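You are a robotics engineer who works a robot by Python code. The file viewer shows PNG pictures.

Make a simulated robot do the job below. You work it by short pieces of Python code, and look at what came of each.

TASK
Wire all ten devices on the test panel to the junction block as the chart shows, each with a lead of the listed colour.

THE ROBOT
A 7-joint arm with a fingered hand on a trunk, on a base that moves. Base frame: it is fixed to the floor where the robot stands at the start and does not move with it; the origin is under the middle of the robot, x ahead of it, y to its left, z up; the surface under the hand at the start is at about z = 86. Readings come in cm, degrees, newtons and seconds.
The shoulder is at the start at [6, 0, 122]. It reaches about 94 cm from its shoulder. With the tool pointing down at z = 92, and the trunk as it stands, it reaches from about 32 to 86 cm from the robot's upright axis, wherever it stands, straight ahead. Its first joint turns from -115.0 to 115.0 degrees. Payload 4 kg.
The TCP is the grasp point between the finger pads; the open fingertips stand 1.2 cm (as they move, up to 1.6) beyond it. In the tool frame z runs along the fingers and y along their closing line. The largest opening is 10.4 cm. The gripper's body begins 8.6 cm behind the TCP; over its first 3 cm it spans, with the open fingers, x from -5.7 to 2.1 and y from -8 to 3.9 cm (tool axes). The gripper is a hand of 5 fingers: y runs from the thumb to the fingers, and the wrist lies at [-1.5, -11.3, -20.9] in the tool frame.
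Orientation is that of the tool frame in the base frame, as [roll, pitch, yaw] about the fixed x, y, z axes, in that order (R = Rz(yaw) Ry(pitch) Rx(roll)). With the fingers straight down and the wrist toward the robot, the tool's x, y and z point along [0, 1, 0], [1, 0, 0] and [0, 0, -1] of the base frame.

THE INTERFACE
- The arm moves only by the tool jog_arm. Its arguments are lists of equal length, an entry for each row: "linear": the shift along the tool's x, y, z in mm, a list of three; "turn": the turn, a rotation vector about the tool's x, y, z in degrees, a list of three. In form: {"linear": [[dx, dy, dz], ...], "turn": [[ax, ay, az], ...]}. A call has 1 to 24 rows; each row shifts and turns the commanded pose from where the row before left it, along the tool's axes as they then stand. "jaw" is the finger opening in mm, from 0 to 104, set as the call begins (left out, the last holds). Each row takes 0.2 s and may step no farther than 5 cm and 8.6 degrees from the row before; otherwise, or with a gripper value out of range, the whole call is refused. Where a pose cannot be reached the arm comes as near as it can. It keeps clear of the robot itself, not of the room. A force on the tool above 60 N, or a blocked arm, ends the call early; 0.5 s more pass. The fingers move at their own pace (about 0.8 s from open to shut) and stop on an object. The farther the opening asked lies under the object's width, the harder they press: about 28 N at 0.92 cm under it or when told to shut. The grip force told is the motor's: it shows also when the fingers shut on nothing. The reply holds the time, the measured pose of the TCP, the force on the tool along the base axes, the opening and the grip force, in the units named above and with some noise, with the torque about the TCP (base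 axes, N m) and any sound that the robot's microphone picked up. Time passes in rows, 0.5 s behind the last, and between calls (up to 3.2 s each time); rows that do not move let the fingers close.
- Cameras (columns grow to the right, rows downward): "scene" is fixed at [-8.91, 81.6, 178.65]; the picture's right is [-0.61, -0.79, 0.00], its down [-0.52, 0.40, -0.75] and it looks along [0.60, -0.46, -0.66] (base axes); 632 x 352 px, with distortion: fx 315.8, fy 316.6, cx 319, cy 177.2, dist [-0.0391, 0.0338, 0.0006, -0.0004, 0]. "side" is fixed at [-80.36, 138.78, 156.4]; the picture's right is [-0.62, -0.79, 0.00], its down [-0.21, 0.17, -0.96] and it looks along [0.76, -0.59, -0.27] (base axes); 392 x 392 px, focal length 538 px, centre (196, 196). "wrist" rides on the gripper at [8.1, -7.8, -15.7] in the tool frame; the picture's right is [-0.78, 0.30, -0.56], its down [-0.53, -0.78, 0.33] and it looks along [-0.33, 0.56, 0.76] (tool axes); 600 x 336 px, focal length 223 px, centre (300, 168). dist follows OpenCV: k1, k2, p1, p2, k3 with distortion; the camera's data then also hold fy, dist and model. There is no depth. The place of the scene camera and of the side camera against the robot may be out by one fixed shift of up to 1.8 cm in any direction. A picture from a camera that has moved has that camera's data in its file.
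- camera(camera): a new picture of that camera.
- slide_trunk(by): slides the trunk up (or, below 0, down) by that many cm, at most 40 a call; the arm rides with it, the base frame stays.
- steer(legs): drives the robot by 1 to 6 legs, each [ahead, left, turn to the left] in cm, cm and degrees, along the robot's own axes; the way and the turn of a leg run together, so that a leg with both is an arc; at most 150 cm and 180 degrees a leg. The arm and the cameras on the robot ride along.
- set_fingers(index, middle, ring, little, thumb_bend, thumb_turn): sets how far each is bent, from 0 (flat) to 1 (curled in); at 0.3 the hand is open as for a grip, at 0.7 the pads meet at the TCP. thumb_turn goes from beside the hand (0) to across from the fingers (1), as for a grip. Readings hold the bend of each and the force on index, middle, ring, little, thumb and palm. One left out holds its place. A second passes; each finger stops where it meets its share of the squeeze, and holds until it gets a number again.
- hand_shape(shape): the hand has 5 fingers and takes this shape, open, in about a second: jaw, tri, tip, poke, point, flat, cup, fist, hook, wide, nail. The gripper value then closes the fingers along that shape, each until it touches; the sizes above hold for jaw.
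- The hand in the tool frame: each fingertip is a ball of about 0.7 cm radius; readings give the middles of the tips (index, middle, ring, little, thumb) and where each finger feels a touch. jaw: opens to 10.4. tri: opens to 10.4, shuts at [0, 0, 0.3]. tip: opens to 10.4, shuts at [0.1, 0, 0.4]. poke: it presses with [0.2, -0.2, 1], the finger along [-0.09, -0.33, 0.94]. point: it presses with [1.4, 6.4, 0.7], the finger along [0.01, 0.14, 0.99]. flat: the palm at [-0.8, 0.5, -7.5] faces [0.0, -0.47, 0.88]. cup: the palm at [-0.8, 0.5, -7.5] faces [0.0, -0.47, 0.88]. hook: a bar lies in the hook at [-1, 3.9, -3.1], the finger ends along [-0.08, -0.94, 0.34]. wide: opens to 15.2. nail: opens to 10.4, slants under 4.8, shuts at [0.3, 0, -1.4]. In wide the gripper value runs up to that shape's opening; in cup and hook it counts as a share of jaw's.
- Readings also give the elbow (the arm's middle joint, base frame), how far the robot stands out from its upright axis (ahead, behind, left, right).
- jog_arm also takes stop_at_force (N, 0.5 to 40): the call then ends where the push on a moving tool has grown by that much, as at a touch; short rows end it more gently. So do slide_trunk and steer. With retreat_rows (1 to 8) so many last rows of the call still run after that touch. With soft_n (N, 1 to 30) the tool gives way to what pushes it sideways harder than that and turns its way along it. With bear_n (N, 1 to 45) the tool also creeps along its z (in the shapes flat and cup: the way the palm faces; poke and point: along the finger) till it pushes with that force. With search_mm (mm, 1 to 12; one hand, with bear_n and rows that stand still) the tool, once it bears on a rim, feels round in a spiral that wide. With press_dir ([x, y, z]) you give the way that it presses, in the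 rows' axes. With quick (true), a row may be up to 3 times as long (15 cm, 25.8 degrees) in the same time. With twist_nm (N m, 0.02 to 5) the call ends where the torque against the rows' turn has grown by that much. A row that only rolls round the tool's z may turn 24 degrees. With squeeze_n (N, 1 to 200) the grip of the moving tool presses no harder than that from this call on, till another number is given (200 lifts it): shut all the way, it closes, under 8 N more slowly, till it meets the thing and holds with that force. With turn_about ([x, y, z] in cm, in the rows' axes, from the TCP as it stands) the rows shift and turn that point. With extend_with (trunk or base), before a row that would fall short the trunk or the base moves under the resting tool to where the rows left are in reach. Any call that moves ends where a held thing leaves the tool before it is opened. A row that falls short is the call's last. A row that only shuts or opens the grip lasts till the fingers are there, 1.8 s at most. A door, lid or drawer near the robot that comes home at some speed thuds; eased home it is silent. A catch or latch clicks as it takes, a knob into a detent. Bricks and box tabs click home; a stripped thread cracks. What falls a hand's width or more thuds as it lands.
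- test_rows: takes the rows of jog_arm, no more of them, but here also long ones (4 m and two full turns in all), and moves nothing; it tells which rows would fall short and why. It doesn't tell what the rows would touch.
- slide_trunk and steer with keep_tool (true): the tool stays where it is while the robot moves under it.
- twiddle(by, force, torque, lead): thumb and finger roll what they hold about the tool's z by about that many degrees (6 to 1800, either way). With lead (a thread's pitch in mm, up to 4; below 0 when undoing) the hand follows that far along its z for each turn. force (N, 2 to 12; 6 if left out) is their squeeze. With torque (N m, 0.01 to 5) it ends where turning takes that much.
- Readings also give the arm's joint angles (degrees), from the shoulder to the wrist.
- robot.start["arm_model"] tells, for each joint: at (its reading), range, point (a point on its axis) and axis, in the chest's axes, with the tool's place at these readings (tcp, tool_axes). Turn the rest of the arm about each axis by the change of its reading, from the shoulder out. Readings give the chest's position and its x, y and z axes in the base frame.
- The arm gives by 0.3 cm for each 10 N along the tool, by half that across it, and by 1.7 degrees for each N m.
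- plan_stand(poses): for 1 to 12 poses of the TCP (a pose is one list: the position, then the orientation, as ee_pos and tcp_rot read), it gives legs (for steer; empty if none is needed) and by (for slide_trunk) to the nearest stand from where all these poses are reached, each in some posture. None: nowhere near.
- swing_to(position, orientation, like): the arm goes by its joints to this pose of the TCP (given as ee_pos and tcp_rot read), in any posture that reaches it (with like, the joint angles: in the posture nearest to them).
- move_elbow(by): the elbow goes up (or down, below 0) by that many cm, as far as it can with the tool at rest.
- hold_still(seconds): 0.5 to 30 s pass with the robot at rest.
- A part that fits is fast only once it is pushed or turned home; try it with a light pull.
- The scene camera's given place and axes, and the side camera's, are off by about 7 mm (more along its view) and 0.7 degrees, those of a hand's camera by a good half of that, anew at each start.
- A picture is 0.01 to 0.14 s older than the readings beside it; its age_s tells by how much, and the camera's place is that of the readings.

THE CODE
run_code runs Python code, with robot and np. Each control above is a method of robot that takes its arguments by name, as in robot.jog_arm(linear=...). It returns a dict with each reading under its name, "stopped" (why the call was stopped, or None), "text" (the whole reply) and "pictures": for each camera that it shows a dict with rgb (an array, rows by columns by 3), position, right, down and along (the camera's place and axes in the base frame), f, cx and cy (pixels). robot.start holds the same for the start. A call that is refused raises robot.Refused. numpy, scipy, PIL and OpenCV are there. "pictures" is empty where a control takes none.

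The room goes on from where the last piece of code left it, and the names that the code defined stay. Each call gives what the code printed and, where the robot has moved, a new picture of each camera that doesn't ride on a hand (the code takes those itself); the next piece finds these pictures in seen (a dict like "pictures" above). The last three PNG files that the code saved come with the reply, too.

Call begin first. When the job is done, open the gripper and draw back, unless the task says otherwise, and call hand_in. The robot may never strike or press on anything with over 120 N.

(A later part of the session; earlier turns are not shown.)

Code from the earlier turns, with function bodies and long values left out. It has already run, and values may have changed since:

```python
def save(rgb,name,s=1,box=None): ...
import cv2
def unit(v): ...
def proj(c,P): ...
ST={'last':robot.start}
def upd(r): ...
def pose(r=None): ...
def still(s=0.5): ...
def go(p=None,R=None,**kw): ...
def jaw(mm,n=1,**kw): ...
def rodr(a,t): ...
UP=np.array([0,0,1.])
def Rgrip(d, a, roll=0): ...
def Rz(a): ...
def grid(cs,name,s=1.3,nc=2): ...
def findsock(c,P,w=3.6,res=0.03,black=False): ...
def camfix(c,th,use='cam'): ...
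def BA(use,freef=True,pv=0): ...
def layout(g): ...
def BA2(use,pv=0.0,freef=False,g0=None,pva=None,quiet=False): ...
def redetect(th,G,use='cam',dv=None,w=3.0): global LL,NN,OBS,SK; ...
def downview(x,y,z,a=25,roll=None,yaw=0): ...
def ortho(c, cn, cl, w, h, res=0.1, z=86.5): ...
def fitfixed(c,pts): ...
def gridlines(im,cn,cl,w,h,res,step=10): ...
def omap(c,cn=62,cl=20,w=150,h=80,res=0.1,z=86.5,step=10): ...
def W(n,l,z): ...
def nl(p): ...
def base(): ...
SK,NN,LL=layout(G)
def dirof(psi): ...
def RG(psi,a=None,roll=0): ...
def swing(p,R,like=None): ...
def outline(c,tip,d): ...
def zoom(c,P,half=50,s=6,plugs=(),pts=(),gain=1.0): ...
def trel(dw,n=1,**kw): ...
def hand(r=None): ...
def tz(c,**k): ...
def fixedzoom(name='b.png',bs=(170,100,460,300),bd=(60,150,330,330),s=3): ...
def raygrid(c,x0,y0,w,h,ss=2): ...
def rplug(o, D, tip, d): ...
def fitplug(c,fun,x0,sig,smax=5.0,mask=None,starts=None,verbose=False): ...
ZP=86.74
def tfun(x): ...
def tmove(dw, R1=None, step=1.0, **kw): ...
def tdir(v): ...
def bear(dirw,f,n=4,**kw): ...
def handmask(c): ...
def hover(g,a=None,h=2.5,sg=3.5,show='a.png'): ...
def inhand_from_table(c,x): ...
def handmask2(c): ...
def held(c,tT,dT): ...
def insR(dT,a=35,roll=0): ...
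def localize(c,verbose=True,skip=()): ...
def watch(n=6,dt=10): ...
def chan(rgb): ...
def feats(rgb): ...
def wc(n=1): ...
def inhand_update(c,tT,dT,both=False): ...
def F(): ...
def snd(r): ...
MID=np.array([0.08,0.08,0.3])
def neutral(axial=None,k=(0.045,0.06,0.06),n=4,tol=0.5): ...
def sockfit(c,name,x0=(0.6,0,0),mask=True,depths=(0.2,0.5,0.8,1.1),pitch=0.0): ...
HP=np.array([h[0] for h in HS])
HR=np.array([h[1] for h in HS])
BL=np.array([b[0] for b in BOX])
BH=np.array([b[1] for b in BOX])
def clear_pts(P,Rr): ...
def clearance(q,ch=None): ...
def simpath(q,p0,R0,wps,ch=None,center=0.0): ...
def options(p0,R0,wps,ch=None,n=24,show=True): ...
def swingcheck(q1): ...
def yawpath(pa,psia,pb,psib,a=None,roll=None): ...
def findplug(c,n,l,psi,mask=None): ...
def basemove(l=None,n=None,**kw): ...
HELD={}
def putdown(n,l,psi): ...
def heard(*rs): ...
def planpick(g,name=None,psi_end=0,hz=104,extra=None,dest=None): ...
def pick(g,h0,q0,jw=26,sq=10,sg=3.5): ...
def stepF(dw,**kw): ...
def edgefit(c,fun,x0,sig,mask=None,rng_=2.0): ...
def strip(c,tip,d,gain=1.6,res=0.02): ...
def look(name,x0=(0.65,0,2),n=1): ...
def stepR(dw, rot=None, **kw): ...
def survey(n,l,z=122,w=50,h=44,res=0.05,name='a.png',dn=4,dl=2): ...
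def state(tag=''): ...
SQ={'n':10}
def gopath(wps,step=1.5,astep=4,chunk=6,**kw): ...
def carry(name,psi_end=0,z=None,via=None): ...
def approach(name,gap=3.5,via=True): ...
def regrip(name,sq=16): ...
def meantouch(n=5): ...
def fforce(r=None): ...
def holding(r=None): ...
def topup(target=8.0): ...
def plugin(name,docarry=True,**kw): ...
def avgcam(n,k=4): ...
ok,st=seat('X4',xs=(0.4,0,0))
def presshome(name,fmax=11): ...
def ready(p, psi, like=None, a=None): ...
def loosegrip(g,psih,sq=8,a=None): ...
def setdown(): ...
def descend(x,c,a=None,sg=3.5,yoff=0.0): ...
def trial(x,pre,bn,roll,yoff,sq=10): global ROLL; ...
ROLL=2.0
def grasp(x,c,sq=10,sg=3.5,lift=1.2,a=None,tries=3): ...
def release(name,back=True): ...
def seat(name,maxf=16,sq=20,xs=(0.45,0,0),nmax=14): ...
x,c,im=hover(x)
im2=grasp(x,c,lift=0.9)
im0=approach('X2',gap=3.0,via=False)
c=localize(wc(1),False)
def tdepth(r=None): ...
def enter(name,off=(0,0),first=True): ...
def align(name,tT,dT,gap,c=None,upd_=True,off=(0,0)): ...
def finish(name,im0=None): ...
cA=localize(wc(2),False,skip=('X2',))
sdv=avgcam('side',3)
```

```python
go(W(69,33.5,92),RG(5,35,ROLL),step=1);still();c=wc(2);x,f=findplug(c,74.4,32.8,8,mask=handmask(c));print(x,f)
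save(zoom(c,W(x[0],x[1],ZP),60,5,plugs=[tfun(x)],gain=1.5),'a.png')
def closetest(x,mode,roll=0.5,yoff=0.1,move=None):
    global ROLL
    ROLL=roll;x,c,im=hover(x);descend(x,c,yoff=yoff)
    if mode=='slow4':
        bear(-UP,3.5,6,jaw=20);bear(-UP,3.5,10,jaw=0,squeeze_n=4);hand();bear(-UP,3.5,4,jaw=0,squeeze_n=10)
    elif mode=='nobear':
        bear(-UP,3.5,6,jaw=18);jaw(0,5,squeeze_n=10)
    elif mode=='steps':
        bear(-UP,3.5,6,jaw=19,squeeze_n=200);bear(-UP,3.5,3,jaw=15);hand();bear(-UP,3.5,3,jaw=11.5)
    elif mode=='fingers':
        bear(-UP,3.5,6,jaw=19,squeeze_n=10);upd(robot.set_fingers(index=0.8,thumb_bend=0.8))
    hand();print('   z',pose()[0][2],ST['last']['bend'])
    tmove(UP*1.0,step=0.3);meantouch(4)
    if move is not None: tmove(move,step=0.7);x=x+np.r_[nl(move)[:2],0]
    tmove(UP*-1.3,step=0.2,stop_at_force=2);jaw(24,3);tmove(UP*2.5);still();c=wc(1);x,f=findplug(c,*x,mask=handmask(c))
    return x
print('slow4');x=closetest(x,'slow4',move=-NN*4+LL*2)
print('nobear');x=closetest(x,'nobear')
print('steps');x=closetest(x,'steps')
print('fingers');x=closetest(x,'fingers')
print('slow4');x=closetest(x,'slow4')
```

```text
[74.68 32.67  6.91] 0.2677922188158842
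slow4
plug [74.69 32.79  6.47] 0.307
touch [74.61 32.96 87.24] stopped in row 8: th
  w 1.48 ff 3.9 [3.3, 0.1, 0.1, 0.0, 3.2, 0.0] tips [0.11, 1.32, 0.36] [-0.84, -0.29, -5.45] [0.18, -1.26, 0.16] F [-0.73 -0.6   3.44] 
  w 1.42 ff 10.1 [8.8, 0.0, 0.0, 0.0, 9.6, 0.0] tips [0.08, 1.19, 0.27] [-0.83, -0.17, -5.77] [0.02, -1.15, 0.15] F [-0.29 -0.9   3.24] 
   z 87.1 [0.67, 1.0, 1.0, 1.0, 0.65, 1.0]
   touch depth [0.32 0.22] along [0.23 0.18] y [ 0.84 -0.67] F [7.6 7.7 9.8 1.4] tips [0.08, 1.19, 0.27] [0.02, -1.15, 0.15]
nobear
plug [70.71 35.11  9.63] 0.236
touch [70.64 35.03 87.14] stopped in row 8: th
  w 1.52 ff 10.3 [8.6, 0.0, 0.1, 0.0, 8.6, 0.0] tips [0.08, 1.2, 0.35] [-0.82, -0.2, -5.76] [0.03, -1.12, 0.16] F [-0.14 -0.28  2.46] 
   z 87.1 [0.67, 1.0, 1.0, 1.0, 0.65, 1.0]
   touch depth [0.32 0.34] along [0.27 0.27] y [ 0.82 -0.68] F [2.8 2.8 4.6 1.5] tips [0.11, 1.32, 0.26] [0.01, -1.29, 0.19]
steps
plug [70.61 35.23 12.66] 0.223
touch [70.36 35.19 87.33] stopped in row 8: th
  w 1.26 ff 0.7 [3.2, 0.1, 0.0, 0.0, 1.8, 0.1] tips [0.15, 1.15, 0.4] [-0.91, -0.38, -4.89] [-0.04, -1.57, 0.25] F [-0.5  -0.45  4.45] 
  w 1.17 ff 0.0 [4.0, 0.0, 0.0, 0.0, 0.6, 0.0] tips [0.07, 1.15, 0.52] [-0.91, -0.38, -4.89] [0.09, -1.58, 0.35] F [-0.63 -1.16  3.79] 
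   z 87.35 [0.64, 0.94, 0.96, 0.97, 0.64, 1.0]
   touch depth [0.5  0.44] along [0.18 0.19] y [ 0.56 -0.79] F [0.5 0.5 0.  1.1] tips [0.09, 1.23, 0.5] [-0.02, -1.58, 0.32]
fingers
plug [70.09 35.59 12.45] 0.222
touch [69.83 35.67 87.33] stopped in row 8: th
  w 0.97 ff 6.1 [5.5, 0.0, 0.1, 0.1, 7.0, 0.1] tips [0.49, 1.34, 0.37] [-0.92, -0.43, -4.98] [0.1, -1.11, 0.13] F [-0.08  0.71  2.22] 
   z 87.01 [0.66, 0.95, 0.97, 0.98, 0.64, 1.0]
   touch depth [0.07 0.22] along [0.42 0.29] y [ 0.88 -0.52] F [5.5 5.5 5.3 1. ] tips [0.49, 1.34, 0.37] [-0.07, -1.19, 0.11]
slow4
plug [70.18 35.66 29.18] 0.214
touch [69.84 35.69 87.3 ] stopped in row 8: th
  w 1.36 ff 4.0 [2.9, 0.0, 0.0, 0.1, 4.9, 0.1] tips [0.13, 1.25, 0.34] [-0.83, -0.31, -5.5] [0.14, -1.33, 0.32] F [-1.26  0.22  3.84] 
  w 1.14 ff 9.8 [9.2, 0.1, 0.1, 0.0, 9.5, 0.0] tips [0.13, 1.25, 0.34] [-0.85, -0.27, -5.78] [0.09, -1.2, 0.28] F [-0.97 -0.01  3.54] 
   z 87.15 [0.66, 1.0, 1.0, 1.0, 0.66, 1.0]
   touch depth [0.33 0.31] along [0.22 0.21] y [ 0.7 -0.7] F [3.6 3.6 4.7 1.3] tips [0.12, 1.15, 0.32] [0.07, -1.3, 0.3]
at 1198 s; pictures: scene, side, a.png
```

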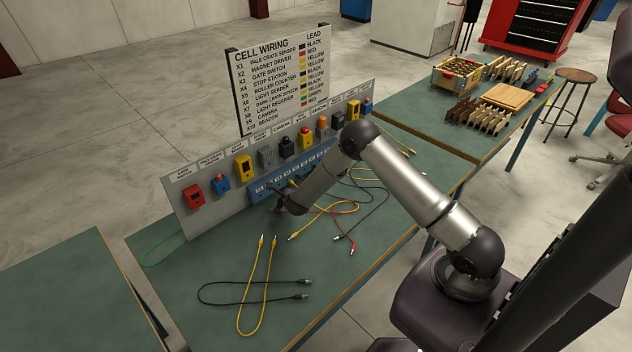

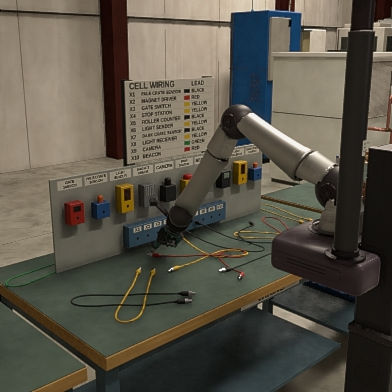

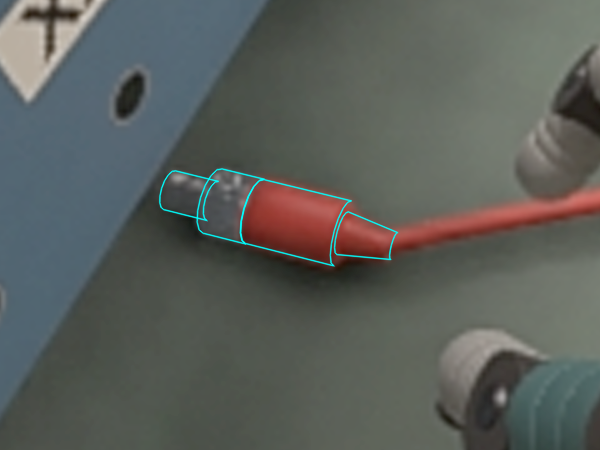

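```python
def wedge(n=4):
    T=[];C=[]
    for i in range(n):
        r=still(0.5);t=r.get('touch')
        if not t or t[0] is None or t[4] is None: print('   no touch');return None
        T.append([t[0],t[4]]);C.append([r['fingertips'][0],r['fingertips'][4]])
    T=np.mean(T,0);C=np.mean(C,0);dn=np.array([-0.574,0,0.819])
    print('   touch',(T@dn).round(2),'tips',(C@dn).round(2),'offset %.2f'%((T-C)@dn).mean(),'y',T[:,1].round(2),C[:,1].round(2),'F',r['finger forces'][0],r['finger forces'][4],r['finger_force'],'w',r['gripper_width'])
    return ((T-C)@dn).mean()
def deeptest(x,bn,j1,roll,yoff=0.1):
    global ROLL
    ROLL=roll;x,c,im=hover(x);descend(x,c,yoff=yoff)
    trel(UP*0.15);jaw(17,3,squeeze_n=200);bear(-UP,bn,10);hand();print('   z',pose()[0][2])
    bear(-UP,bn,5,jaw=j1,squeeze_n=10);hand();print('   z',pose()[0][2])
    tmove(UP*1.4,step=0.3);wedge(3)
    jaw(0,4,squeeze_n=10);wedge(4)
    tmove(UP*-1.5,step=0.2,stop_at_force=2);jaw(24,3);tmove(UP*2.5);still();c=wc(1);x,f=findplug(c,*x,mask=handmask(c))
    return x
x=deeptest(x,12,8,1.0)
x=deeptest(x,12,6,1.0)
x=deeptest(x,16,0,1.0)
```

```text
plug [69.9  35.76 29.2 ] 0.216
touch [69.77 35.71 87.2 ] stopped in row 8: th
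  w 1.66 ff 5.1 [13.7, 0.1, 0.1, 0.0, 6.9, 0.0] tips [0.1, 1.2, 0.27] [-0.74, -0.29, -5.45] [0.18, -1.33, 0.22] F [-0.19 -2.21 10.62] 
   z 87.09
  w 1.7 ff 10.4 [13.2, 0.0, 0.0, 0.0, 9.7, 0.1] tips [0.1, 1.2, 0.27] [-0.79, -0.21, -5.82] [0.09, -1.34, 0.11] F [ 0.15 -2.42 11.68] 
   z 87.06
   touch [0.24 0.34] tips [0.16 0.13] offset 0.14 y [ 0.7  -0.82] [ 1.2  -1.38] F 2.5 2.3 4.5 w 1.72
   touch [0.23 0.31] tips [0.16 0.1 ] offset 0.13 y [ 0.73 -0.77] [ 1.2  -1.38] F 2.4 2.1 4.5 w 1.72
plug [69.71 35.83 31.67] 0.214
touch [69.41 35.74 87.29] stopped in row 8: th
  w 1.29 ff 0.9 [5.3, 0.0, 0.0, 0.0, 7.9, 0.0] tips [0.12, 1.13, 0.39] [-0.82, -0.37, -4.82] [0.19, -1.7, 0.28] F [-2.46 -0.51 10.86] 
   z 87.07
  w 1.39 ff 10.0 [11.8, 0.1, 0.1, 0.0, 14.4, 0.0] tips [0.18, 0.98, 0.34] [-0.83, -0.29, -5.87] [0.24, -1.53, 0.18] F [-2.62 -0.76 11.11] 
   z 87.04
   touch [0.28 0.31] tips [0.25 0.16] offset 0.09 y [ 0.63 -0.93] [ 1.12 -1.52] F 3.4 3.2 5.0 w 1.25
   touch [0.27 0.44] tips [0.25 0.16] offset 0.15 y [ 0.62 -0.88] [ 1.12 -1.52] F 3.2 2.9 4.4 w 1.23
plug [69.65 36.1  40.54] 0.198
touch [69.4  35.96 87.31] stopped in row 8: th
  w 1.71 ff 0.1 [9.7, 0.0, 0.0, 0.1, 8.1, 0.1] tips [-0.03, 1.47, 0.34] [-0.92, -0.29, -4.71] [0.03, -1.58, 0.31] F [-3.49 -0.56 14.46] 
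   z 87.2
  w 0.98 ff 9.3 [19.2, 0.1, 0.0, 0.0, 11.5, 0.0] tips [0.11, 1.11, 0.41] [-0.8, -0.28, -5.31] [0.23, -1.38, 0.25] F [-1.12 -1.89 14.91] 
   z 87.18
   touch [0.36 0.41] tips [0.28 0.16] offset 0.17 y [ 0.7  -0.77] [ 1.21 -1.28] F 4.4 4.0 4.2 w 0.95
   touch [0.31 0.33] tips [0.28 0.14] offset 0.11 y [ 0.69 -0.79] [ 1.21 -1.26] F 4.4 4.1 4.6 w 0.98
at 1262 s; pictures: scene, side
```

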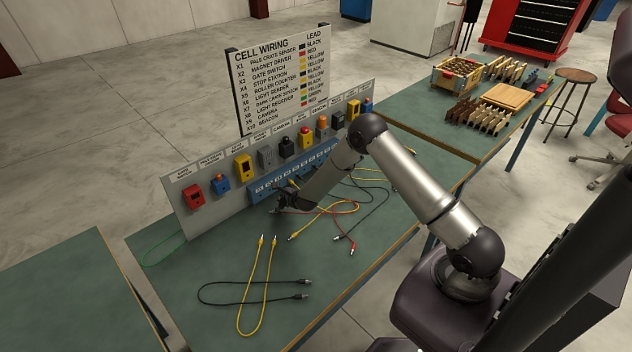

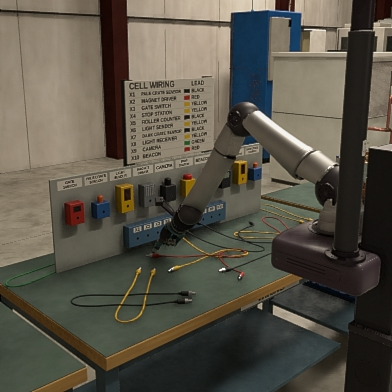

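```python
ROLL=0.5
def grasp(x,c,sq=10,sg=3.5,lift=1.2,a=None,tries=3):
    for k in range(tries):
        r=descend(x,c,a=a,sg=sg,yoff=0.12);SQ['n']=sq
        z=pose()[0][2]
        if z>87.7 or not r['stopped']: print('!! odd touch height');return None
        bear(-UP,3.5,6,jaw=20);bear(-UP,3.5,10,jaw=0,squeeze_n=4)
        r=bear(-UP,3.5,4,jaw=0,squeeze_n=sq)
        c1=wc(2);p,R=c1['tool']
        zt=0.5*(p[2]+pose()[0][2]);dep=np.clip(0.5*(zt-ZP)+0.5*0.38,0.3,0.48)
        dT=R.T@dirof(x[2]);B=W(x[0],x[1],0);B[2]=p[2]-dep
        tT=R.T@(B+dirof(x[2])*3.25-p)
        t2,d2,xx,f=inhand_update(c1,tT,dT);t2,d2,xx2,f=inhand_update(c1,t2,d2)
        HELD.update(t=t2,d=d2,g=x)
        im=tz(c1,gain=1.6,half=45,s=5,plugs=[held(c1,t2,d2)])
        tmove(UP*lift,step=0.3);r=still(1)
        print('  in hand',t2,d2,'depth',round(zt-ZP,2),'w',r['gripper_width'],'F',round(fforce(),1),tdepth())
        if fforce()>5.5 and r['gripper_width']>1.15 and abs(d2[1])<0.12: return im
        if k==tries-1: break
        tmove(UP*-1.5,step=0.25,stop_at_force=2);jaw(24,3);tmove(UP*2.5);still()
        x,c,_=hover(x,sg=sg)
    topup();return im
def hangfit(name,depth0=0.5):
    # two views of the plug that hangs in the socket; fingers open
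    R0i=RG(0,35,0);base_=SK[name]-NN*5.0+UP*2.8
    out=[]
    for dl,dz in((0,0),(-6.5,1.0)):
        go(base_+LL*dl+UP*dz,R0i,step=1.5,stop_at_force=4);still();c=localize(wc(2),False,skip=(name,))
        xs,fun=sockfit(c,name,x0=(depth0,0,0),depths=(depth0,),mask=False) if False else sockfit2(c,name,depth0)
        tip,d=fun(xs);v=unit(tip-d*3-c['position']);n_=unit(np.cross(d,v))
        out.append((c,xs,tip,d,n_))
    d=unit(np.cross(out[0][4],out[1][4]));d*=np.sign(d@NN)
    pitch=np.degrees(np.arcsin(d[2]));yaw=np.degrees(np.arctan2(d@LL,d@NN))
    pc=np.clip(pitch,-3,18)
    xs,fun=sockfit2(out[0][0],name,out[0][1][0]+0.012*pc,pitch=pc,yaw0=out[0][1][2]+0.45*pc);tip,d=fun(xs)
    print('   hang: views',out[0][1],out[1][1],'pitch %.1f yaw %.1f'%(pitch,yaw),'->',xs)
    return xs,tip,d,[strip(o[0],tip,d) for o in out]
def sockfit2(c,name,depth0,pitch=0,yaw0=0):
    def fun(x):
        d=unit(dirof(x[2])+UP*np.tan(np.radians(pitch)));return SK[name]+LL*x[1]+d*x[0],d
    hm=handmask(c).astype(np.uint8)
    q=proj(c,np.array([SK[name]+LL*1.5-NN*0.08,SK[name]-LL*1.5-NN*0.08,SK[name]-LL*1.5+NN*2,SK[name]+LL*1.5+NN*2]))
    cv2.fillPoly(hm,[q.round().astype(np.int32)],1)
    return edgefit(c,fun,np.array([depth0,0,yaw0],float),[0.15,0.04,3],hm>0)[0],fun
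def deepgrip(name,xs,tip,d):
    Rg=Rgrip(d,35,0);tgt=tip-d*3.5-UP*0.14-Rg@MID
    go(tgt+UP*2.2-NN*1.0,Rg,step=1.2,stop_at_force=4);still()
    c=localize(wc(),False,skip=(name,));p,R=c['tool'];tmove(tgt-p,Rg@R.T,step=0.4,stop_at_force=3)
    c=localize(wc(),False,skip=(name,));p,R=c['tool']
    if np.abs(tgt-p).max()>0.1: tmove(tgt-p);p=tgt
    jaw(17,2);jaw(0,4,squeeze_n=12);SQ['n']=12;r=still();print('   deep grip w',r['gripper_width'],r['finger forces'],tdepth(),F())
    if not holding(): return False
    ax=np.cross(d,NN);an=np.arcsin(np.linalg.norm(ax));n=int(np.ceil(np.degrees(an)/4))
    for k in range(n):
        dRk=rodr(unit(ax),an/n);pn=SK[name]+dRk@(p-SK[name]);tmove(pn-p+NN*0.02,dRk);p=pn
    return holding()
def start(name):
    ok,ims=enter(name)
    if not ok: return False,ims
    f_=nl(np.array(ST['last']['mean force']))
    for i in range(2):
        if -f_[0]>3.3: break
        r,f_=stepF(NN*0.15+LL*np.clip(f_[1]*0.08,-0.1,0.1)+UP*np.clip(f_[2]*0.08,-0.1,0.1));print('     in',f_,r['finger_force'],tdepth())
    ok=holding();jaw(24,3)
    return ok,ims
x,c,im=hover(x);im2=grasp(x,c)
ok=carry('X2');im0=approach('X2')
ok,ims=start('X2');print(ok)
tmove(UP*2-NN*1.2,step=0.5,stop_at_force=3)
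xs,tip,d,st=hangfit('X2')
save(np.hstack([im0]+ims),'a.png',0.8);save(np.hstack(st),'b.png',1.5)
```

```text
plug [69.59 35.98 45.68] 0.191
touch [69.17 35.91 87.19] stopped in row 8: th
  in hand [ 2.62 -0.35  2.37] [ 0.82 -0.05  0.57] depth 0.51 w 0.75 F 4.8 (array([0.4 , 0.29]), array([0.23, 0.24]))
plug [69.25 36.31 47.25] 0.191
touch [69.07 36.37 87.23] stopped in row 8: th
  in hand [ 2.75 -0.23  2.39] [ 0.82 -0.04  0.58] depth 0.36 w 1.16 F 8.8 (array([0.32, 0.24]), array([0.26, 0.15]))
 carry tcp [65.09 34.91 95.9 ] q [ -8.  54.   5.  96.  72. -34.   8.] clear 32.0 10.0 w 1.06 ff 9.6 [8.7, 0.0, 0.0, 0.0, 8.9, 0.1]  
 carry tcp [66.11 33.46 95.7 ] q [-11.  59.   8.  83.  99. -51.  -1.] clear 28.3 9.7 w 1.05 ff 9.9 [8.7, 0.1, 0.1, 0.1, 8.8, 0.1]  
pre tcp [69.93 33.1  91.95] q [-10.  68.   9.  71. 101. -53.  -4.] clear 23.9 6.0 w 1.04 ff 10.0 [9.0, 0.1, 0.0, 0.0, 8.6, 0.0]  
 tip-socket [-3.71  0.06 -0.11] dir [2.66 0.15] inhand [-0.06 -0.03 -2.79]
 tip-socket [-1.15  0.01 -0.  ] dir [ 0.03 -0.07] inhand 0
  topup 3.2 -> 24.6 [0.0, 0.1, 0.0, 0.1, 0.0, 0.0]
!! nothing held
 tip-socket [-0.43 -0.01 -0.03] dir [-0.03 -0.13] inhand 0
!! nothing held
Traceback (most recent call last):
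  File "code98", line 69, in <module>
    ok,ims=start('X2');print(ok)
           ~~~~~^^^^^^
  File "code98", line 59, in start
    ok,ims=enter(name)
           ~~~~~^^^^^^
  File "code94", line 18, in enter
    c=localize(wc(),False,skip=(name,));e=nl(held(c,t2,d2)[0]-SK[name]);print(' entered: tip',e,'F',f_,r['stopped'] or '')
                                                                                                    ^^
UnboundLocalError: cannot access local variable 'f_' where it is not associated with a value
at 1303 s; pictures: scene, side
```

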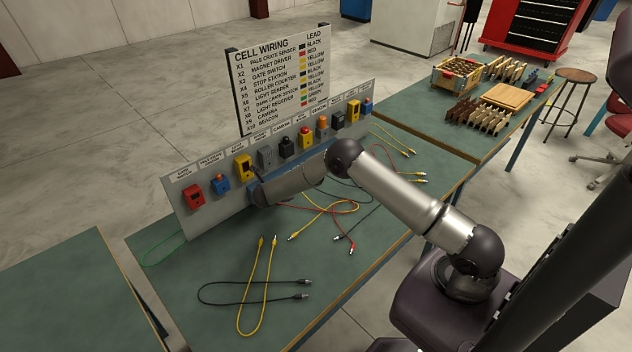

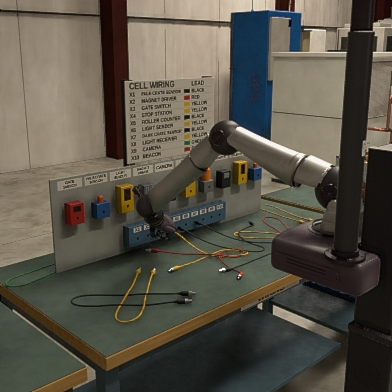

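```python
import inspect
print(robot.start['text'][:3000])
r=jaw(25,2);r=tmove(UP*5-NN*5,step=1.0,stop_at_force=5);state()
```

```text
t: 0.0
ee_pos: [38.61, -28.7, 119.92]
tcp_rot: [-180.0, 0.0, 90.0]
wrist_force: [-0.6, -0.2, 0.6]
ft_torque: [0.02, -0.03, 0.0]
gripper_width: 10.38
finger_force: 0.2
shape: jaw
bend: [0.3, 0.3, 0.3, 0.3, 0.3, 0.97]
finger forces: [0.0, 0.1, 0.0, 0.0, 0.0, 0.0]
fingertips: [[0.63, 5.83, 0.3], [-1.17, 5.84, 0.41], [-2.72, 5.89, 0.03], [-4.28, 5.73, -2.02], [0.0, -5.96, 0.19]]
joint angles: [51.7, 9.0, -3.5, 107.6, 42.0, 48.6, -79.5]
elbow: [9.38, -4.29, 156.69]
trunk travel left (down, up): [-80.0, 19.0]
robot x, y, heading: [0.03, 0.07, -0.5]
stands out: [46.2, 27.6, 27.6, 35.3]
chest position: [-0.07, 0.01, 122.0]
chest axes: [[1.0, 0.0, -0.0006], [0.0, 1.0, 0.0001], [0.0006, -0.0001, 1.0]]
 tcp [68.2  33.25 97.09] q [-11.  61.  10.  76. 105. -57.  -6.] clear 26.5 8.5 w 2.22 ff 0.0 [0.0, 0.1, 0.0, 0.1, 0.1, 0.1]
at 1308 s; pictures: scene, side
```

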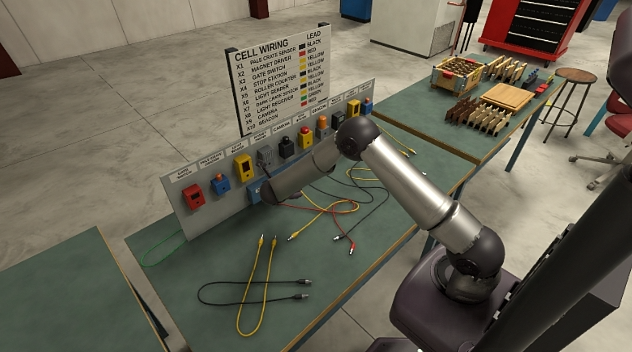

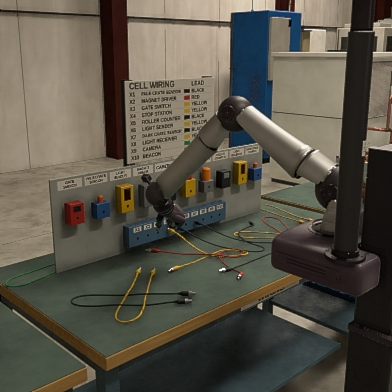

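```python
c=survey(52,25,z=124,w=60,h=56,res=0.055)
save(c['rgb'],'b.png',1.6)
```

```text
survey tcp [ 53.54  21.61 104.9 ] q [ 36.  32.  31. 109. 133. -29. -49.] clear 42.0 18.2 w 2.22 ff 0.1 [0.1, 0.0, 0.0, 0.0, 0.1, 0.0]
at 1311 s; pictures: scene, side, a.png, b.png
```

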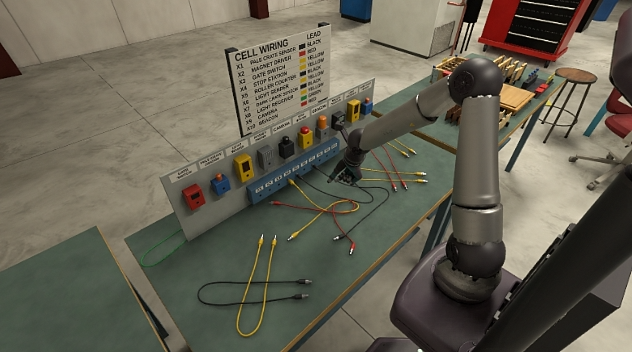

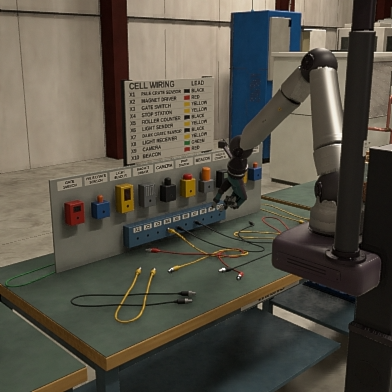

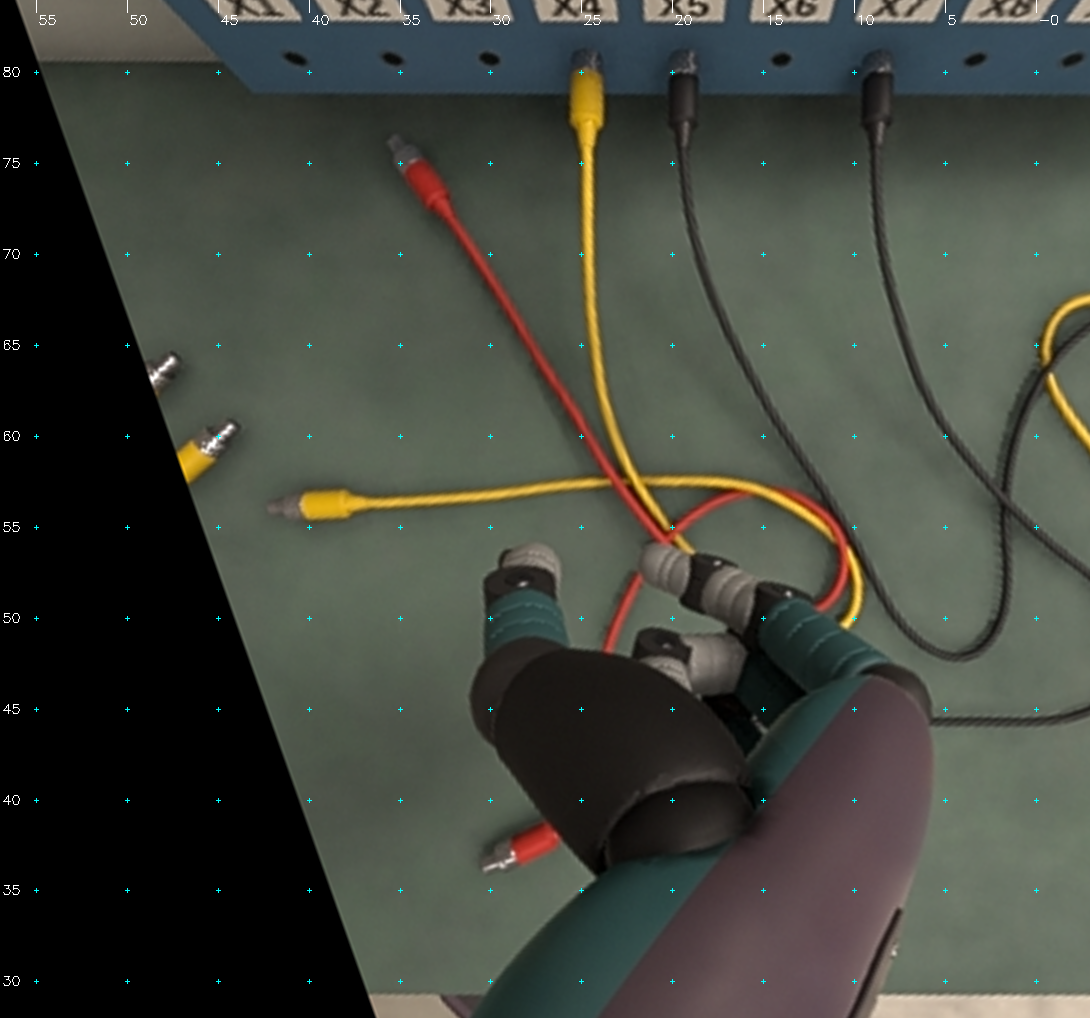

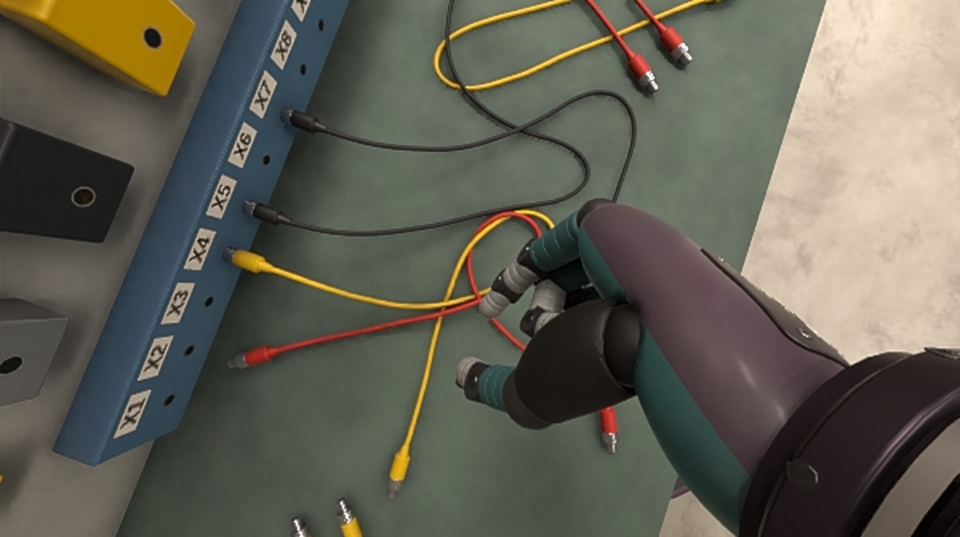

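```python
c=survey(42,12,z=110,w=34,h=34,res=0.035,dn=8,dl=6)
save(c['rgb'],'b.png',1.6)
```

```text
survey tcp [42.09  9.66 90.86] q [ 21.  47. -15. 119. 120.  14. -44.] clear 34.2 4.3 w 2.22 ff 0.0 [0.0, 0.1, 0.0, 0.0, 0.1, 0.1]
at 1314 s; pictures: scene, side, a.png, b.png
```

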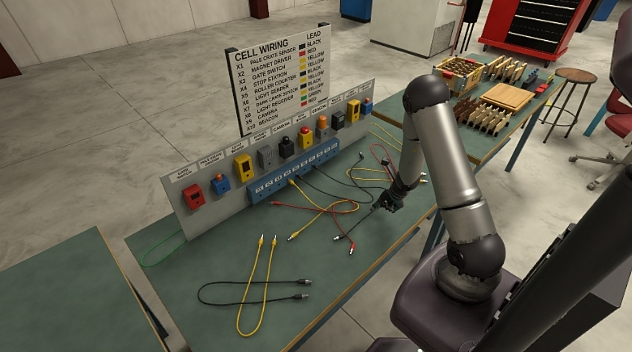

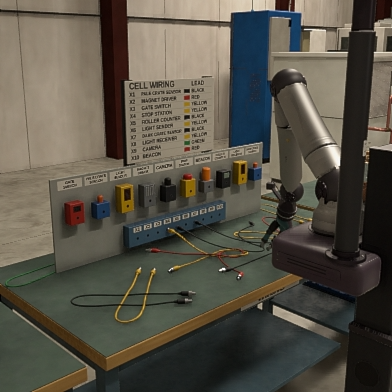

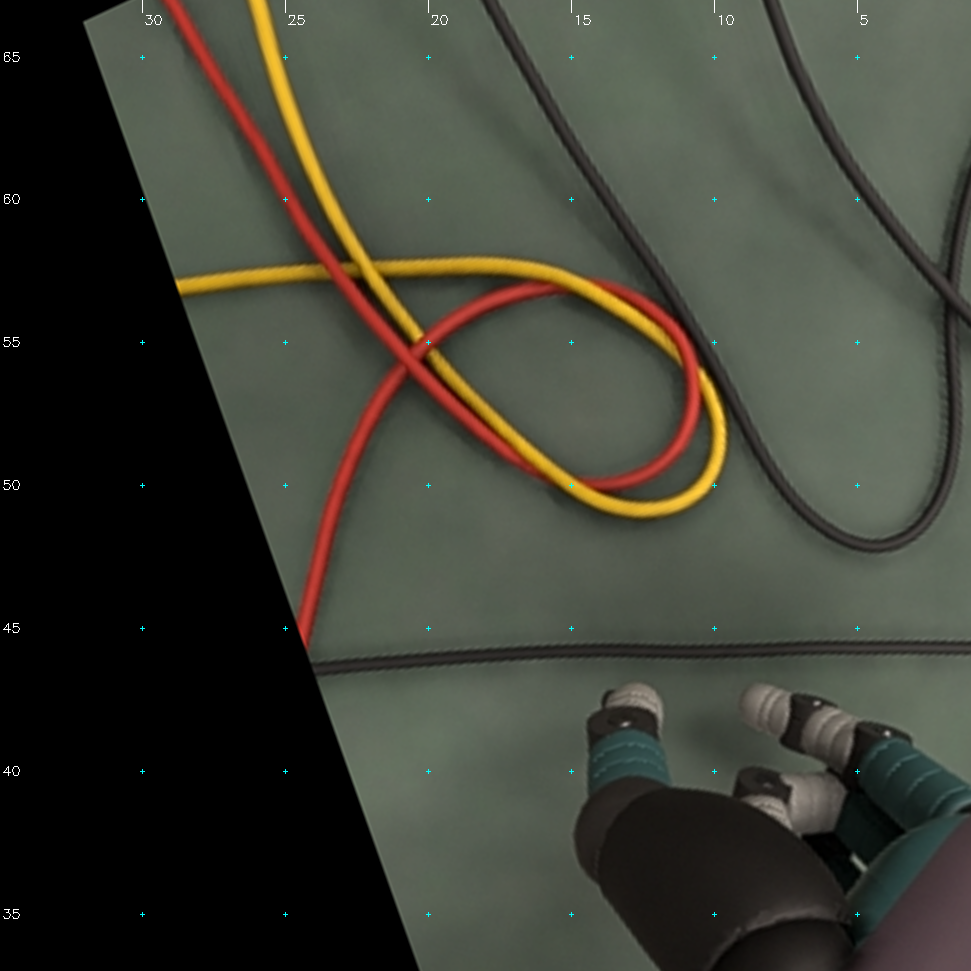

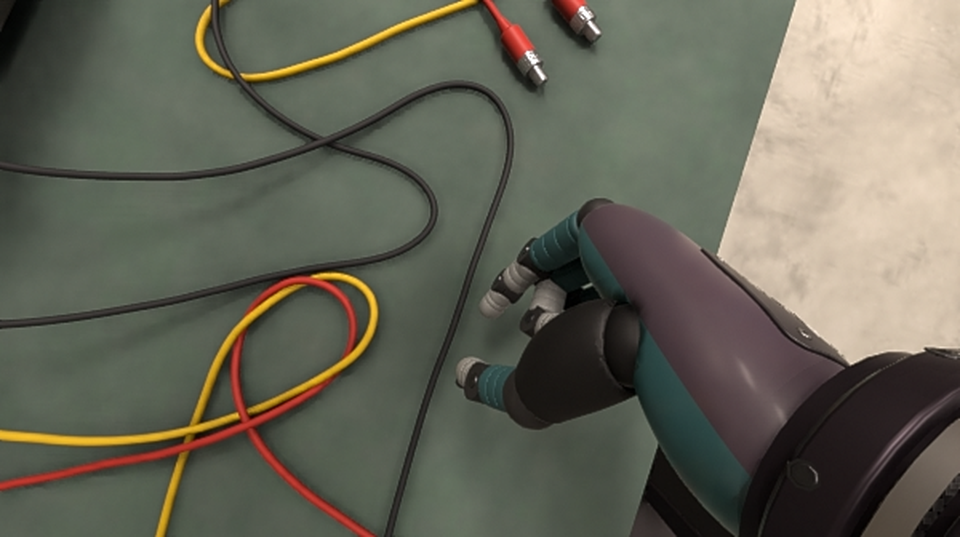

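```python
tmove(UP*10,step=2)
def ft(r): return np.round(np.array(r['fingertips']),2).tolist()
for sh in('tip','nail'):
    r=upd(robot.hand_shape(shape=sh));print(sh)
    for w in(40,26,20,14,8):
        r=jaw(w,5,squeeze_n=200);print(w,r['gripper_width'],ft(r),r['bend'])
r=jaw(16,4)
c=wc(2);save(c['rgb'],'a.png',1.6)
print(HP,HR,MID,BL,BH)
```

```text
tip
40 4.1 [[0.02, 2.71, 0.43], [-0.9, -0.38, -4.69], [-2.51, -0.77, -5.69], [-3.62, -0.85, -6.21], [0.01, -2.85, 0.33]] [0.54, 0.93, 0.95, 0.96, 0.54, 1.0]
26 2.65 [[0.03, 1.95, 0.46], [-0.9, -0.38, -4.69], [-2.55, -0.68, -5.54], [-3.61, -0.77, -6.1], [0.04, -2.08, 0.35]] [0.6, 0.93, 0.95, 0.96, 0.6, 1.0]
20 2.05 [[0.0, 1.66, 0.46], [-0.77, -0.43, -4.72], [-2.55, -0.68, -5.54], [-3.69, -0.78, -6.17], [-0.06, -1.74, 0.24]] [0.62, 0.93, 0.95, 0.96, 0.62, 1.0]
14 1.41 [[0.14, 1.27, 0.41], [-0.93, -0.39, -4.64], [-2.55, -0.68, -5.54], [-3.63, -0.87, -6.27], [0.05, -1.49, 0.27]] [0.65, 0.93, 0.95, 0.96, 0.65, 1.0]
8 0.73 [[0.13, 1.1, 0.36], [-0.93, -0.39, -4.64], [-2.55, -0.68, -5.54], [-3.63, -0.87, -6.27], [-0.03, -1.18, 0.26]] [0.66, 0.93, 0.95, 0.96, 0.68, 1.0]
nail
40 4.08 [[0.17, 2.82, -1.32], [-0.93, -0.39, -4.64], [-2.55, -0.68, -5.54], [-3.76, -0.74, -6.22], [0.08, -2.76, -1.49]] [0.64, 0.93, 0.95, 0.96, 0.43, 1.0]
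26 2.65 [[0.21, 2.0, -1.41], [-0.93, -0.39, -4.64], [-2.55, -0.68, -5.54], [-3.57, -0.78, -6.22], [0.22, -2.09, -1.47]] [0.71, 0.93, 0.95, 0.96, 0.5, 1.0]
20 1.94 [[0.34, 1.73, -1.43], [-0.93, -0.39, -4.64], [-2.55, -0.68, -5.54], [-3.74, -0.76, -6.15], [0.28, -1.87, -1.48]] [0.72, 0.93, 0.95, 0.96, 0.5, 1.0]
14 1.42 [[0.25, 1.35, -1.35], [-0.93, -0.39, -4.64], [-2.55, -0.68, -5.54], [-3.67, -0.83, -6.21], [0.15, -1.5, -1.52]] [0.73, 0.93, 0.95, 0.96, 0.5, 1.0]
8 0.77 [[0.3, 1.09, -1.26], [-0.93, -0.39, -4.64], [-2.55, -0.68, -5.54], [-3.67, -0.83, -6.21], [0.21, -1.2, -1.5]] [0.74, 0.93, 0.95, 0.96, 0.5, 1.0]
[[  8.2   -7.85 -15.6 ]
 [  5.    -9.   -17.  ]
 [ -1.5  -11.3  -20.9 ]
 [ -1.5   -7.   -15.  ]
 [ -1.5   -2.5  -10.  ]
 [ -1.5    1.5   -7.5 ]
 [  0.3    3.6   -3.5 ]
 [ -1.     3.2   -3.2 ]
 [ -4.3    2.8   -4.6 ]
 [  0.    -3.2   -3.5 ]] [2.3 1.5 5.  4.3 4.3 3.5 1.2 1.2 1.2 1.7] [0.08 0.08 0.3 ] [[  29.3  -50.    80. ]
 [  80.8  -34.    86. ]
 [  77.1   -7.    89. ]
 [  77.1  -29.5  102. ]
 [  81.    -6.   117. ]
 [  26.  -200.    80. ]
 [  26.    90.    80. ]] [[ 98.   85.   86. ]
 [ 82.5  68.3 117.5]
 [ 81.   41.5  96.8]
 [ 81.   64.  112.5]
 [ 85.   41.  147. ]
 [ 98.  -53.   89. ]
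 [ 98.  200.   86. ]]
at 1336 s; pictures: scene, side, a.png
```

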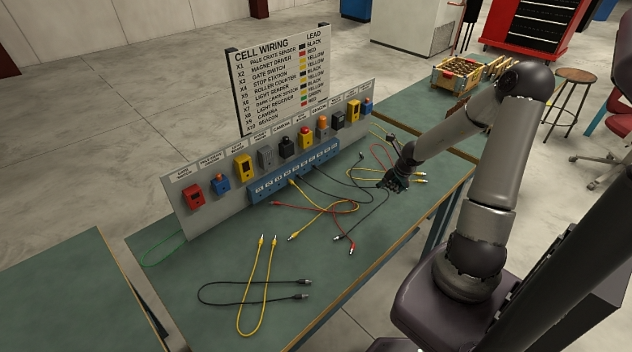

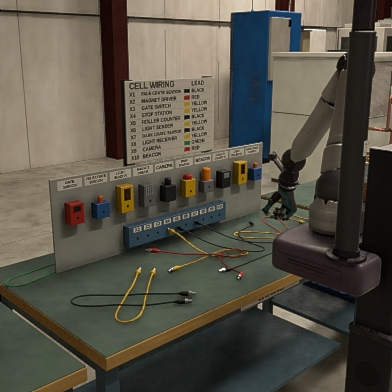

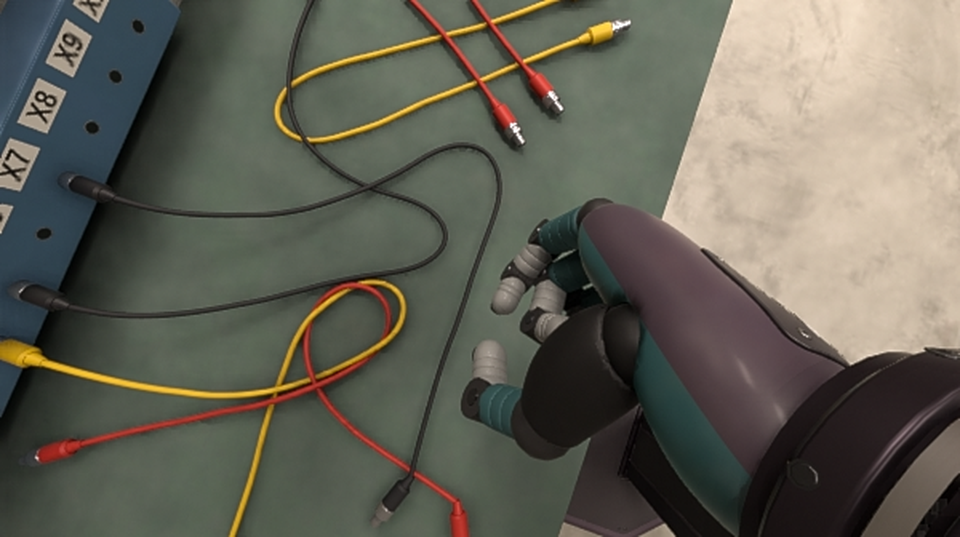

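```python
MN=np.array([0.22,-0.06,-1.43]);AN=30
def RN(psi,a=None,roll=0): return Rgrip(dirof(psi),AN if a is None else a,roll)
def gp(P,R,**kw): return go(P-R@MN,R,**kw)
def pinch(c=None):
    p,R=pose() if c is None else c['tool'];return p+R@MN
def nhover(g,a=None,h=2.3,roll=0):
    R=RN(g[2],a,roll);gp(W(g[0],g[1],ZP+h)-dirof(g[2])*1.7,R,step=1.5,stop_at_force=5);still();c=wc()
    x,f=findplug(c,*g,mask=handmask(c));print('plug',x,round(f,3))
    im=zoom(c,tfun(x)[0]-tfun(x)[1]*2.5,45,5,plugs=[tfun(x)],gain=1.5,pts=[c['tool'][0]+c['tool'][1]@np.array(ST['last']['fingertips'][k]) for k in(0,4)])
    return x,c,im
def ndescend(x,c,a=None,roll=0,back=0.1,yoff=0):
    R=RN(x[2],a,roll);p,Rt=c['tool']
    tgt=W(x[0],x[1],ZP+1.1)-dirof(x[2])*back+dirof(x[2]+90)*yoff-R@MN
    tmove(tgt-p,R@Rt.T)
    r=tmove(UP*-2.0,step=0.2,stop_at_force=3);print('touch',nl(pinch()),r['stopped'] and r['stopped'][:20],r['finger forces'],r.get('touch'))
    return r
basemove(l=38)
g=(62.1,49.6,-47)
h0,op=planpick(g,'X3')
```

```text
base [ -2.69  38.13   0.19 121.57] None
   [ -16.   62.   25.   64.  126. -100.   16.] -> [  5.  73.  13.  61.  94. -46. -16.] {'margin': 15.5, 'err': 0.0, 'arm': 18.89, 'hand': 1.2, 'elbow': 120.91, 'trav': 137.96, 'score': 28.0}
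   [ -60.   95.  -96.   64. -132.  -97.  -38.] -> [ -33.  102.  -84.   62. -112.  -37.  -90.] {'margin': 17.27, 'err': 0.0, 'arm': 15.18, 'hand': 1.2, 'elbow': 111.62, 'trav': 165.32, 'score': 17.79}
   [-61.  90. -87.  64.  40.  94. 146.] -> [-32.  96. -75.  62.  55.  32.  95.] {'margin': 7.62, 'err': 0.0, 'arm': 15.75, 'hand': 1.2, 'elbow': 113.06, 'trav': 161.72, 'score': 9.96}
   [ -14.   63.   28.   64.  -56.  102. -162.] -> [   6.   73.   15.   62.  -89.   47. -172.] {'margin': 0.0, 'err': 0.42, 'arm': 18.81, 'hand': 1.2, 'elbow': 120.7, 'trav': 137.46, 'score': -194.84}
 swing [28.4 13.5 99.5 57.9]
at 1338 s; pictures: scene, side
```

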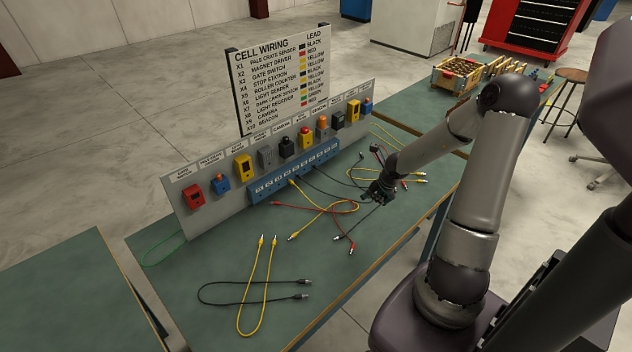

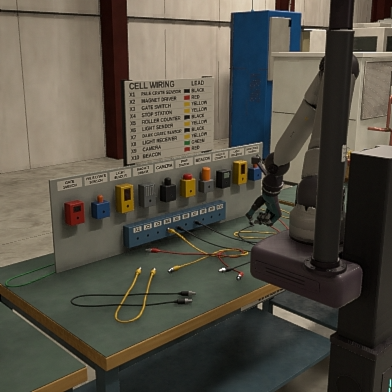

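```python
swing(h0,RG(g[2]),op[0]['q0']);jaw(25)
gp(W(g[0],g[1],95)-dirof(g[2])*1.5,RN(g[2]),step=2);state()
x,c,im=nhover(g)
r=ndescend(x,c);c1=wc(2);hand()
save(np.hstack([im,zoom(c1,pinch(c1),45,5,gain=1.5,plugs=[tfun(x)])]),'a.png');print(r['text'])
```

```text
tcp [61.46 50.25 93.53] q [-17.  81.  24.  41. 124. -99.   8.] clear 20.5 8.2 w 2.39 ff 0.0 [0.0, 0.1, 0.0, 0.0, 0.0, 0.1]  
plug [ 62.19  49.44 -45.06] 0.427
touch [62.05 49.45 86.89] stopped in row 8: th [0.8, 0.1, 0.1, 0.1, 0.0, 0.1] [[-0.19, 4.31, -2.29], None, None, None, None]
  w 2.51 ff 0.0 [0.8, 0.1, 0.1, 0.1, 0.0, 0.1] tips [0.15, 2.01, -1.39] [-0.93, -0.39, -4.64] [0.11, -2.06, -1.51] F [ 0.1  -0.01  0.8 ] 
t: 1350.3
ee_pos: [57.12, 55.07, 85.54]
tcp_rot: [-179.9, -29.8, -39.5]
wrist_force: [0.1, 0.0, 0.8]
ft_torque: [-0.01, 0.01, 0.01]
gripper_width: 2.51
finger_force: 0.0
shape: nail
bend: [0.71, 0.93, 0.95, 0.96, 0.5, 1.0]
finger forces: [0.8, 0.1, 0.1, 0.1, 0.0, 0.1]
fingertips: [[0.15, 2.01, -1.39], [-0.93, -0.39, -4.64], [-2.55, -0.68, -5.54], [-3.67, -0.83, -6.21], [0.11, -2.06, -1.51]]
touch: [[-0.19, 4.31, -2.29], -, -, -, -]
joint angles: [-17.7, 91.3, 24.0, 32.4, 120.8, -94.5, 5.7]
elbow: [31.78, 52.52, 120.9]
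joints allow a turn about the tool's z of: [170.0, -360.0]
trunk travel left (down, up): [-79.7, 19.3]
robot x, y, heading: [-6.34, 37.67, 6.2]
stands out: [71.0, 27.6, 33.5, 27.6]
chest position: [-6.24, 37.81, 121.7]
chest axes: [[0.9946, 0.104, -0.0022], [-0.104, 0.9946, -0.0015], [0.002, 0.0017, 1.0]]
stopped in row 8: the force on the tool changed by as much as was asked; the commanded pose now lies on the row's line, as far along as the tool got
at 1351 s; pictures: scene, side, a.png
```

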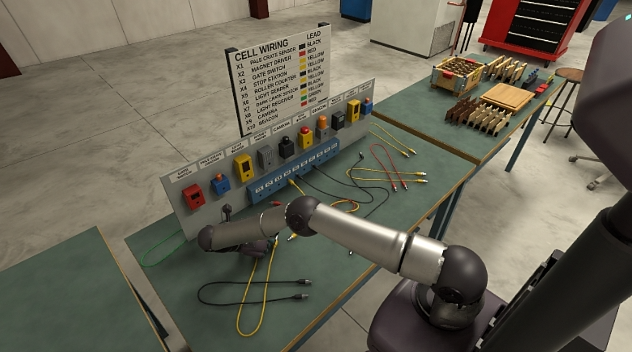

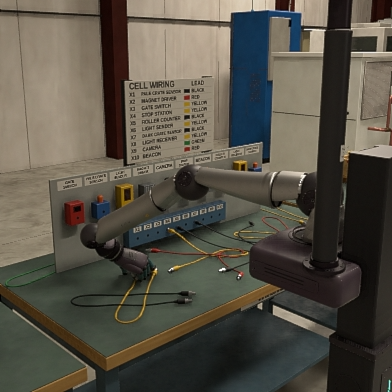

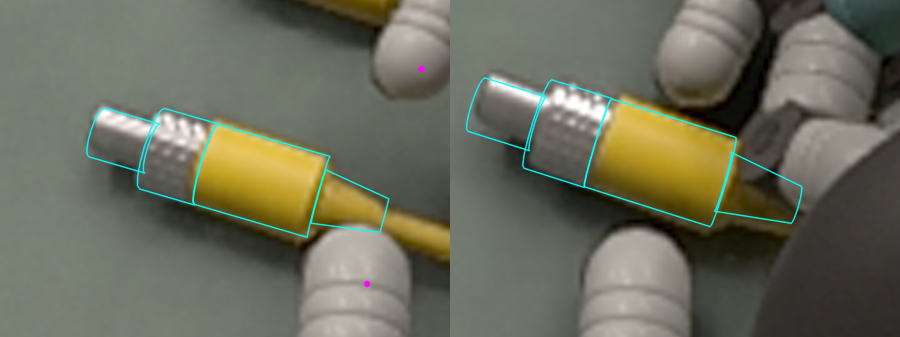

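```python
def hs(tag=''):
    r=ST['last'];print(tag,'z',nl(pinch()).round(2),'w',r['gripper_width'],'ff',r['finger_force'],r['finger forces'],'touch',r['touch'],'tips',r['fingertips'][0],r['fingertips'][4],'F',nl(np.array(r.get('mean force',r['wrist_force']))).round(1),r['stopped'] or '')
jaw(19,3);hs('narrow')
bear(-UP,3,8);hs('bear')
bear(-UP,3,10,jaw=0,squeeze_n=5);hs('shut')
c1=wc(2)
tmove(UP*1.6,step=0.5);still();hs('lift');c2=wc(2)
save(np.hstack([zoom(c,pinch(c),45,5,gain=1.5) for c in(c1,c2)]),'a.png')
```

```text
narrow z [62.06 49.43 86.89] w 1.51 ff 0.7 [0.4, 0.1, 0.0, 0.0, 0.2, 0.0] touch [[0.23, 0.78, -1.47], None, None, None, None] tips [0.27, 1.29, -1.43] [0.28, -1.64, -1.57] F [-0.1 -0.1  0.5] 
bear z [62.09 49.45 86.87] w 1.4 ff 0.8 [0.5, 0.0, 0.0, 0.0, 2.2, 0.0] touch [[0.4, 0.69, -1.37], None, None, None, [-0.1, -1.74, -0.91]] tips [0.27, 1.29, -1.43] [0.34, -1.54, -1.45] F [-0.3  0.6  2.4] 
shut z [62.09 49.4  86.84] w 1.13 ff 5.4 [5.9, 0.0, 0.0, 0.0, 6.0, 0.1] touch [[0.25, 0.93, -1.33], None, None, None, [0.21, -0.95, -1.32]] tips [0.31, 1.22, -1.34] [0.25, -1.38, -1.52] F [0.7 0.5 3. ] 
lift z [62.18 49.41 88.22] w 1.14 ff 2.9 [3.0, 0.0, 0.0, 0.0, 2.9, 0.0] touch [[0.32, 0.74, -1.42], None, None, None, [0.21, -0.83, -1.52]] tips [0.31, 1.22, -1.34] [0.25, -1.38, -1.52] F [ 0.2  0.1 -0.4]
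at 1358 s; pictures: scene, side, a.png
```

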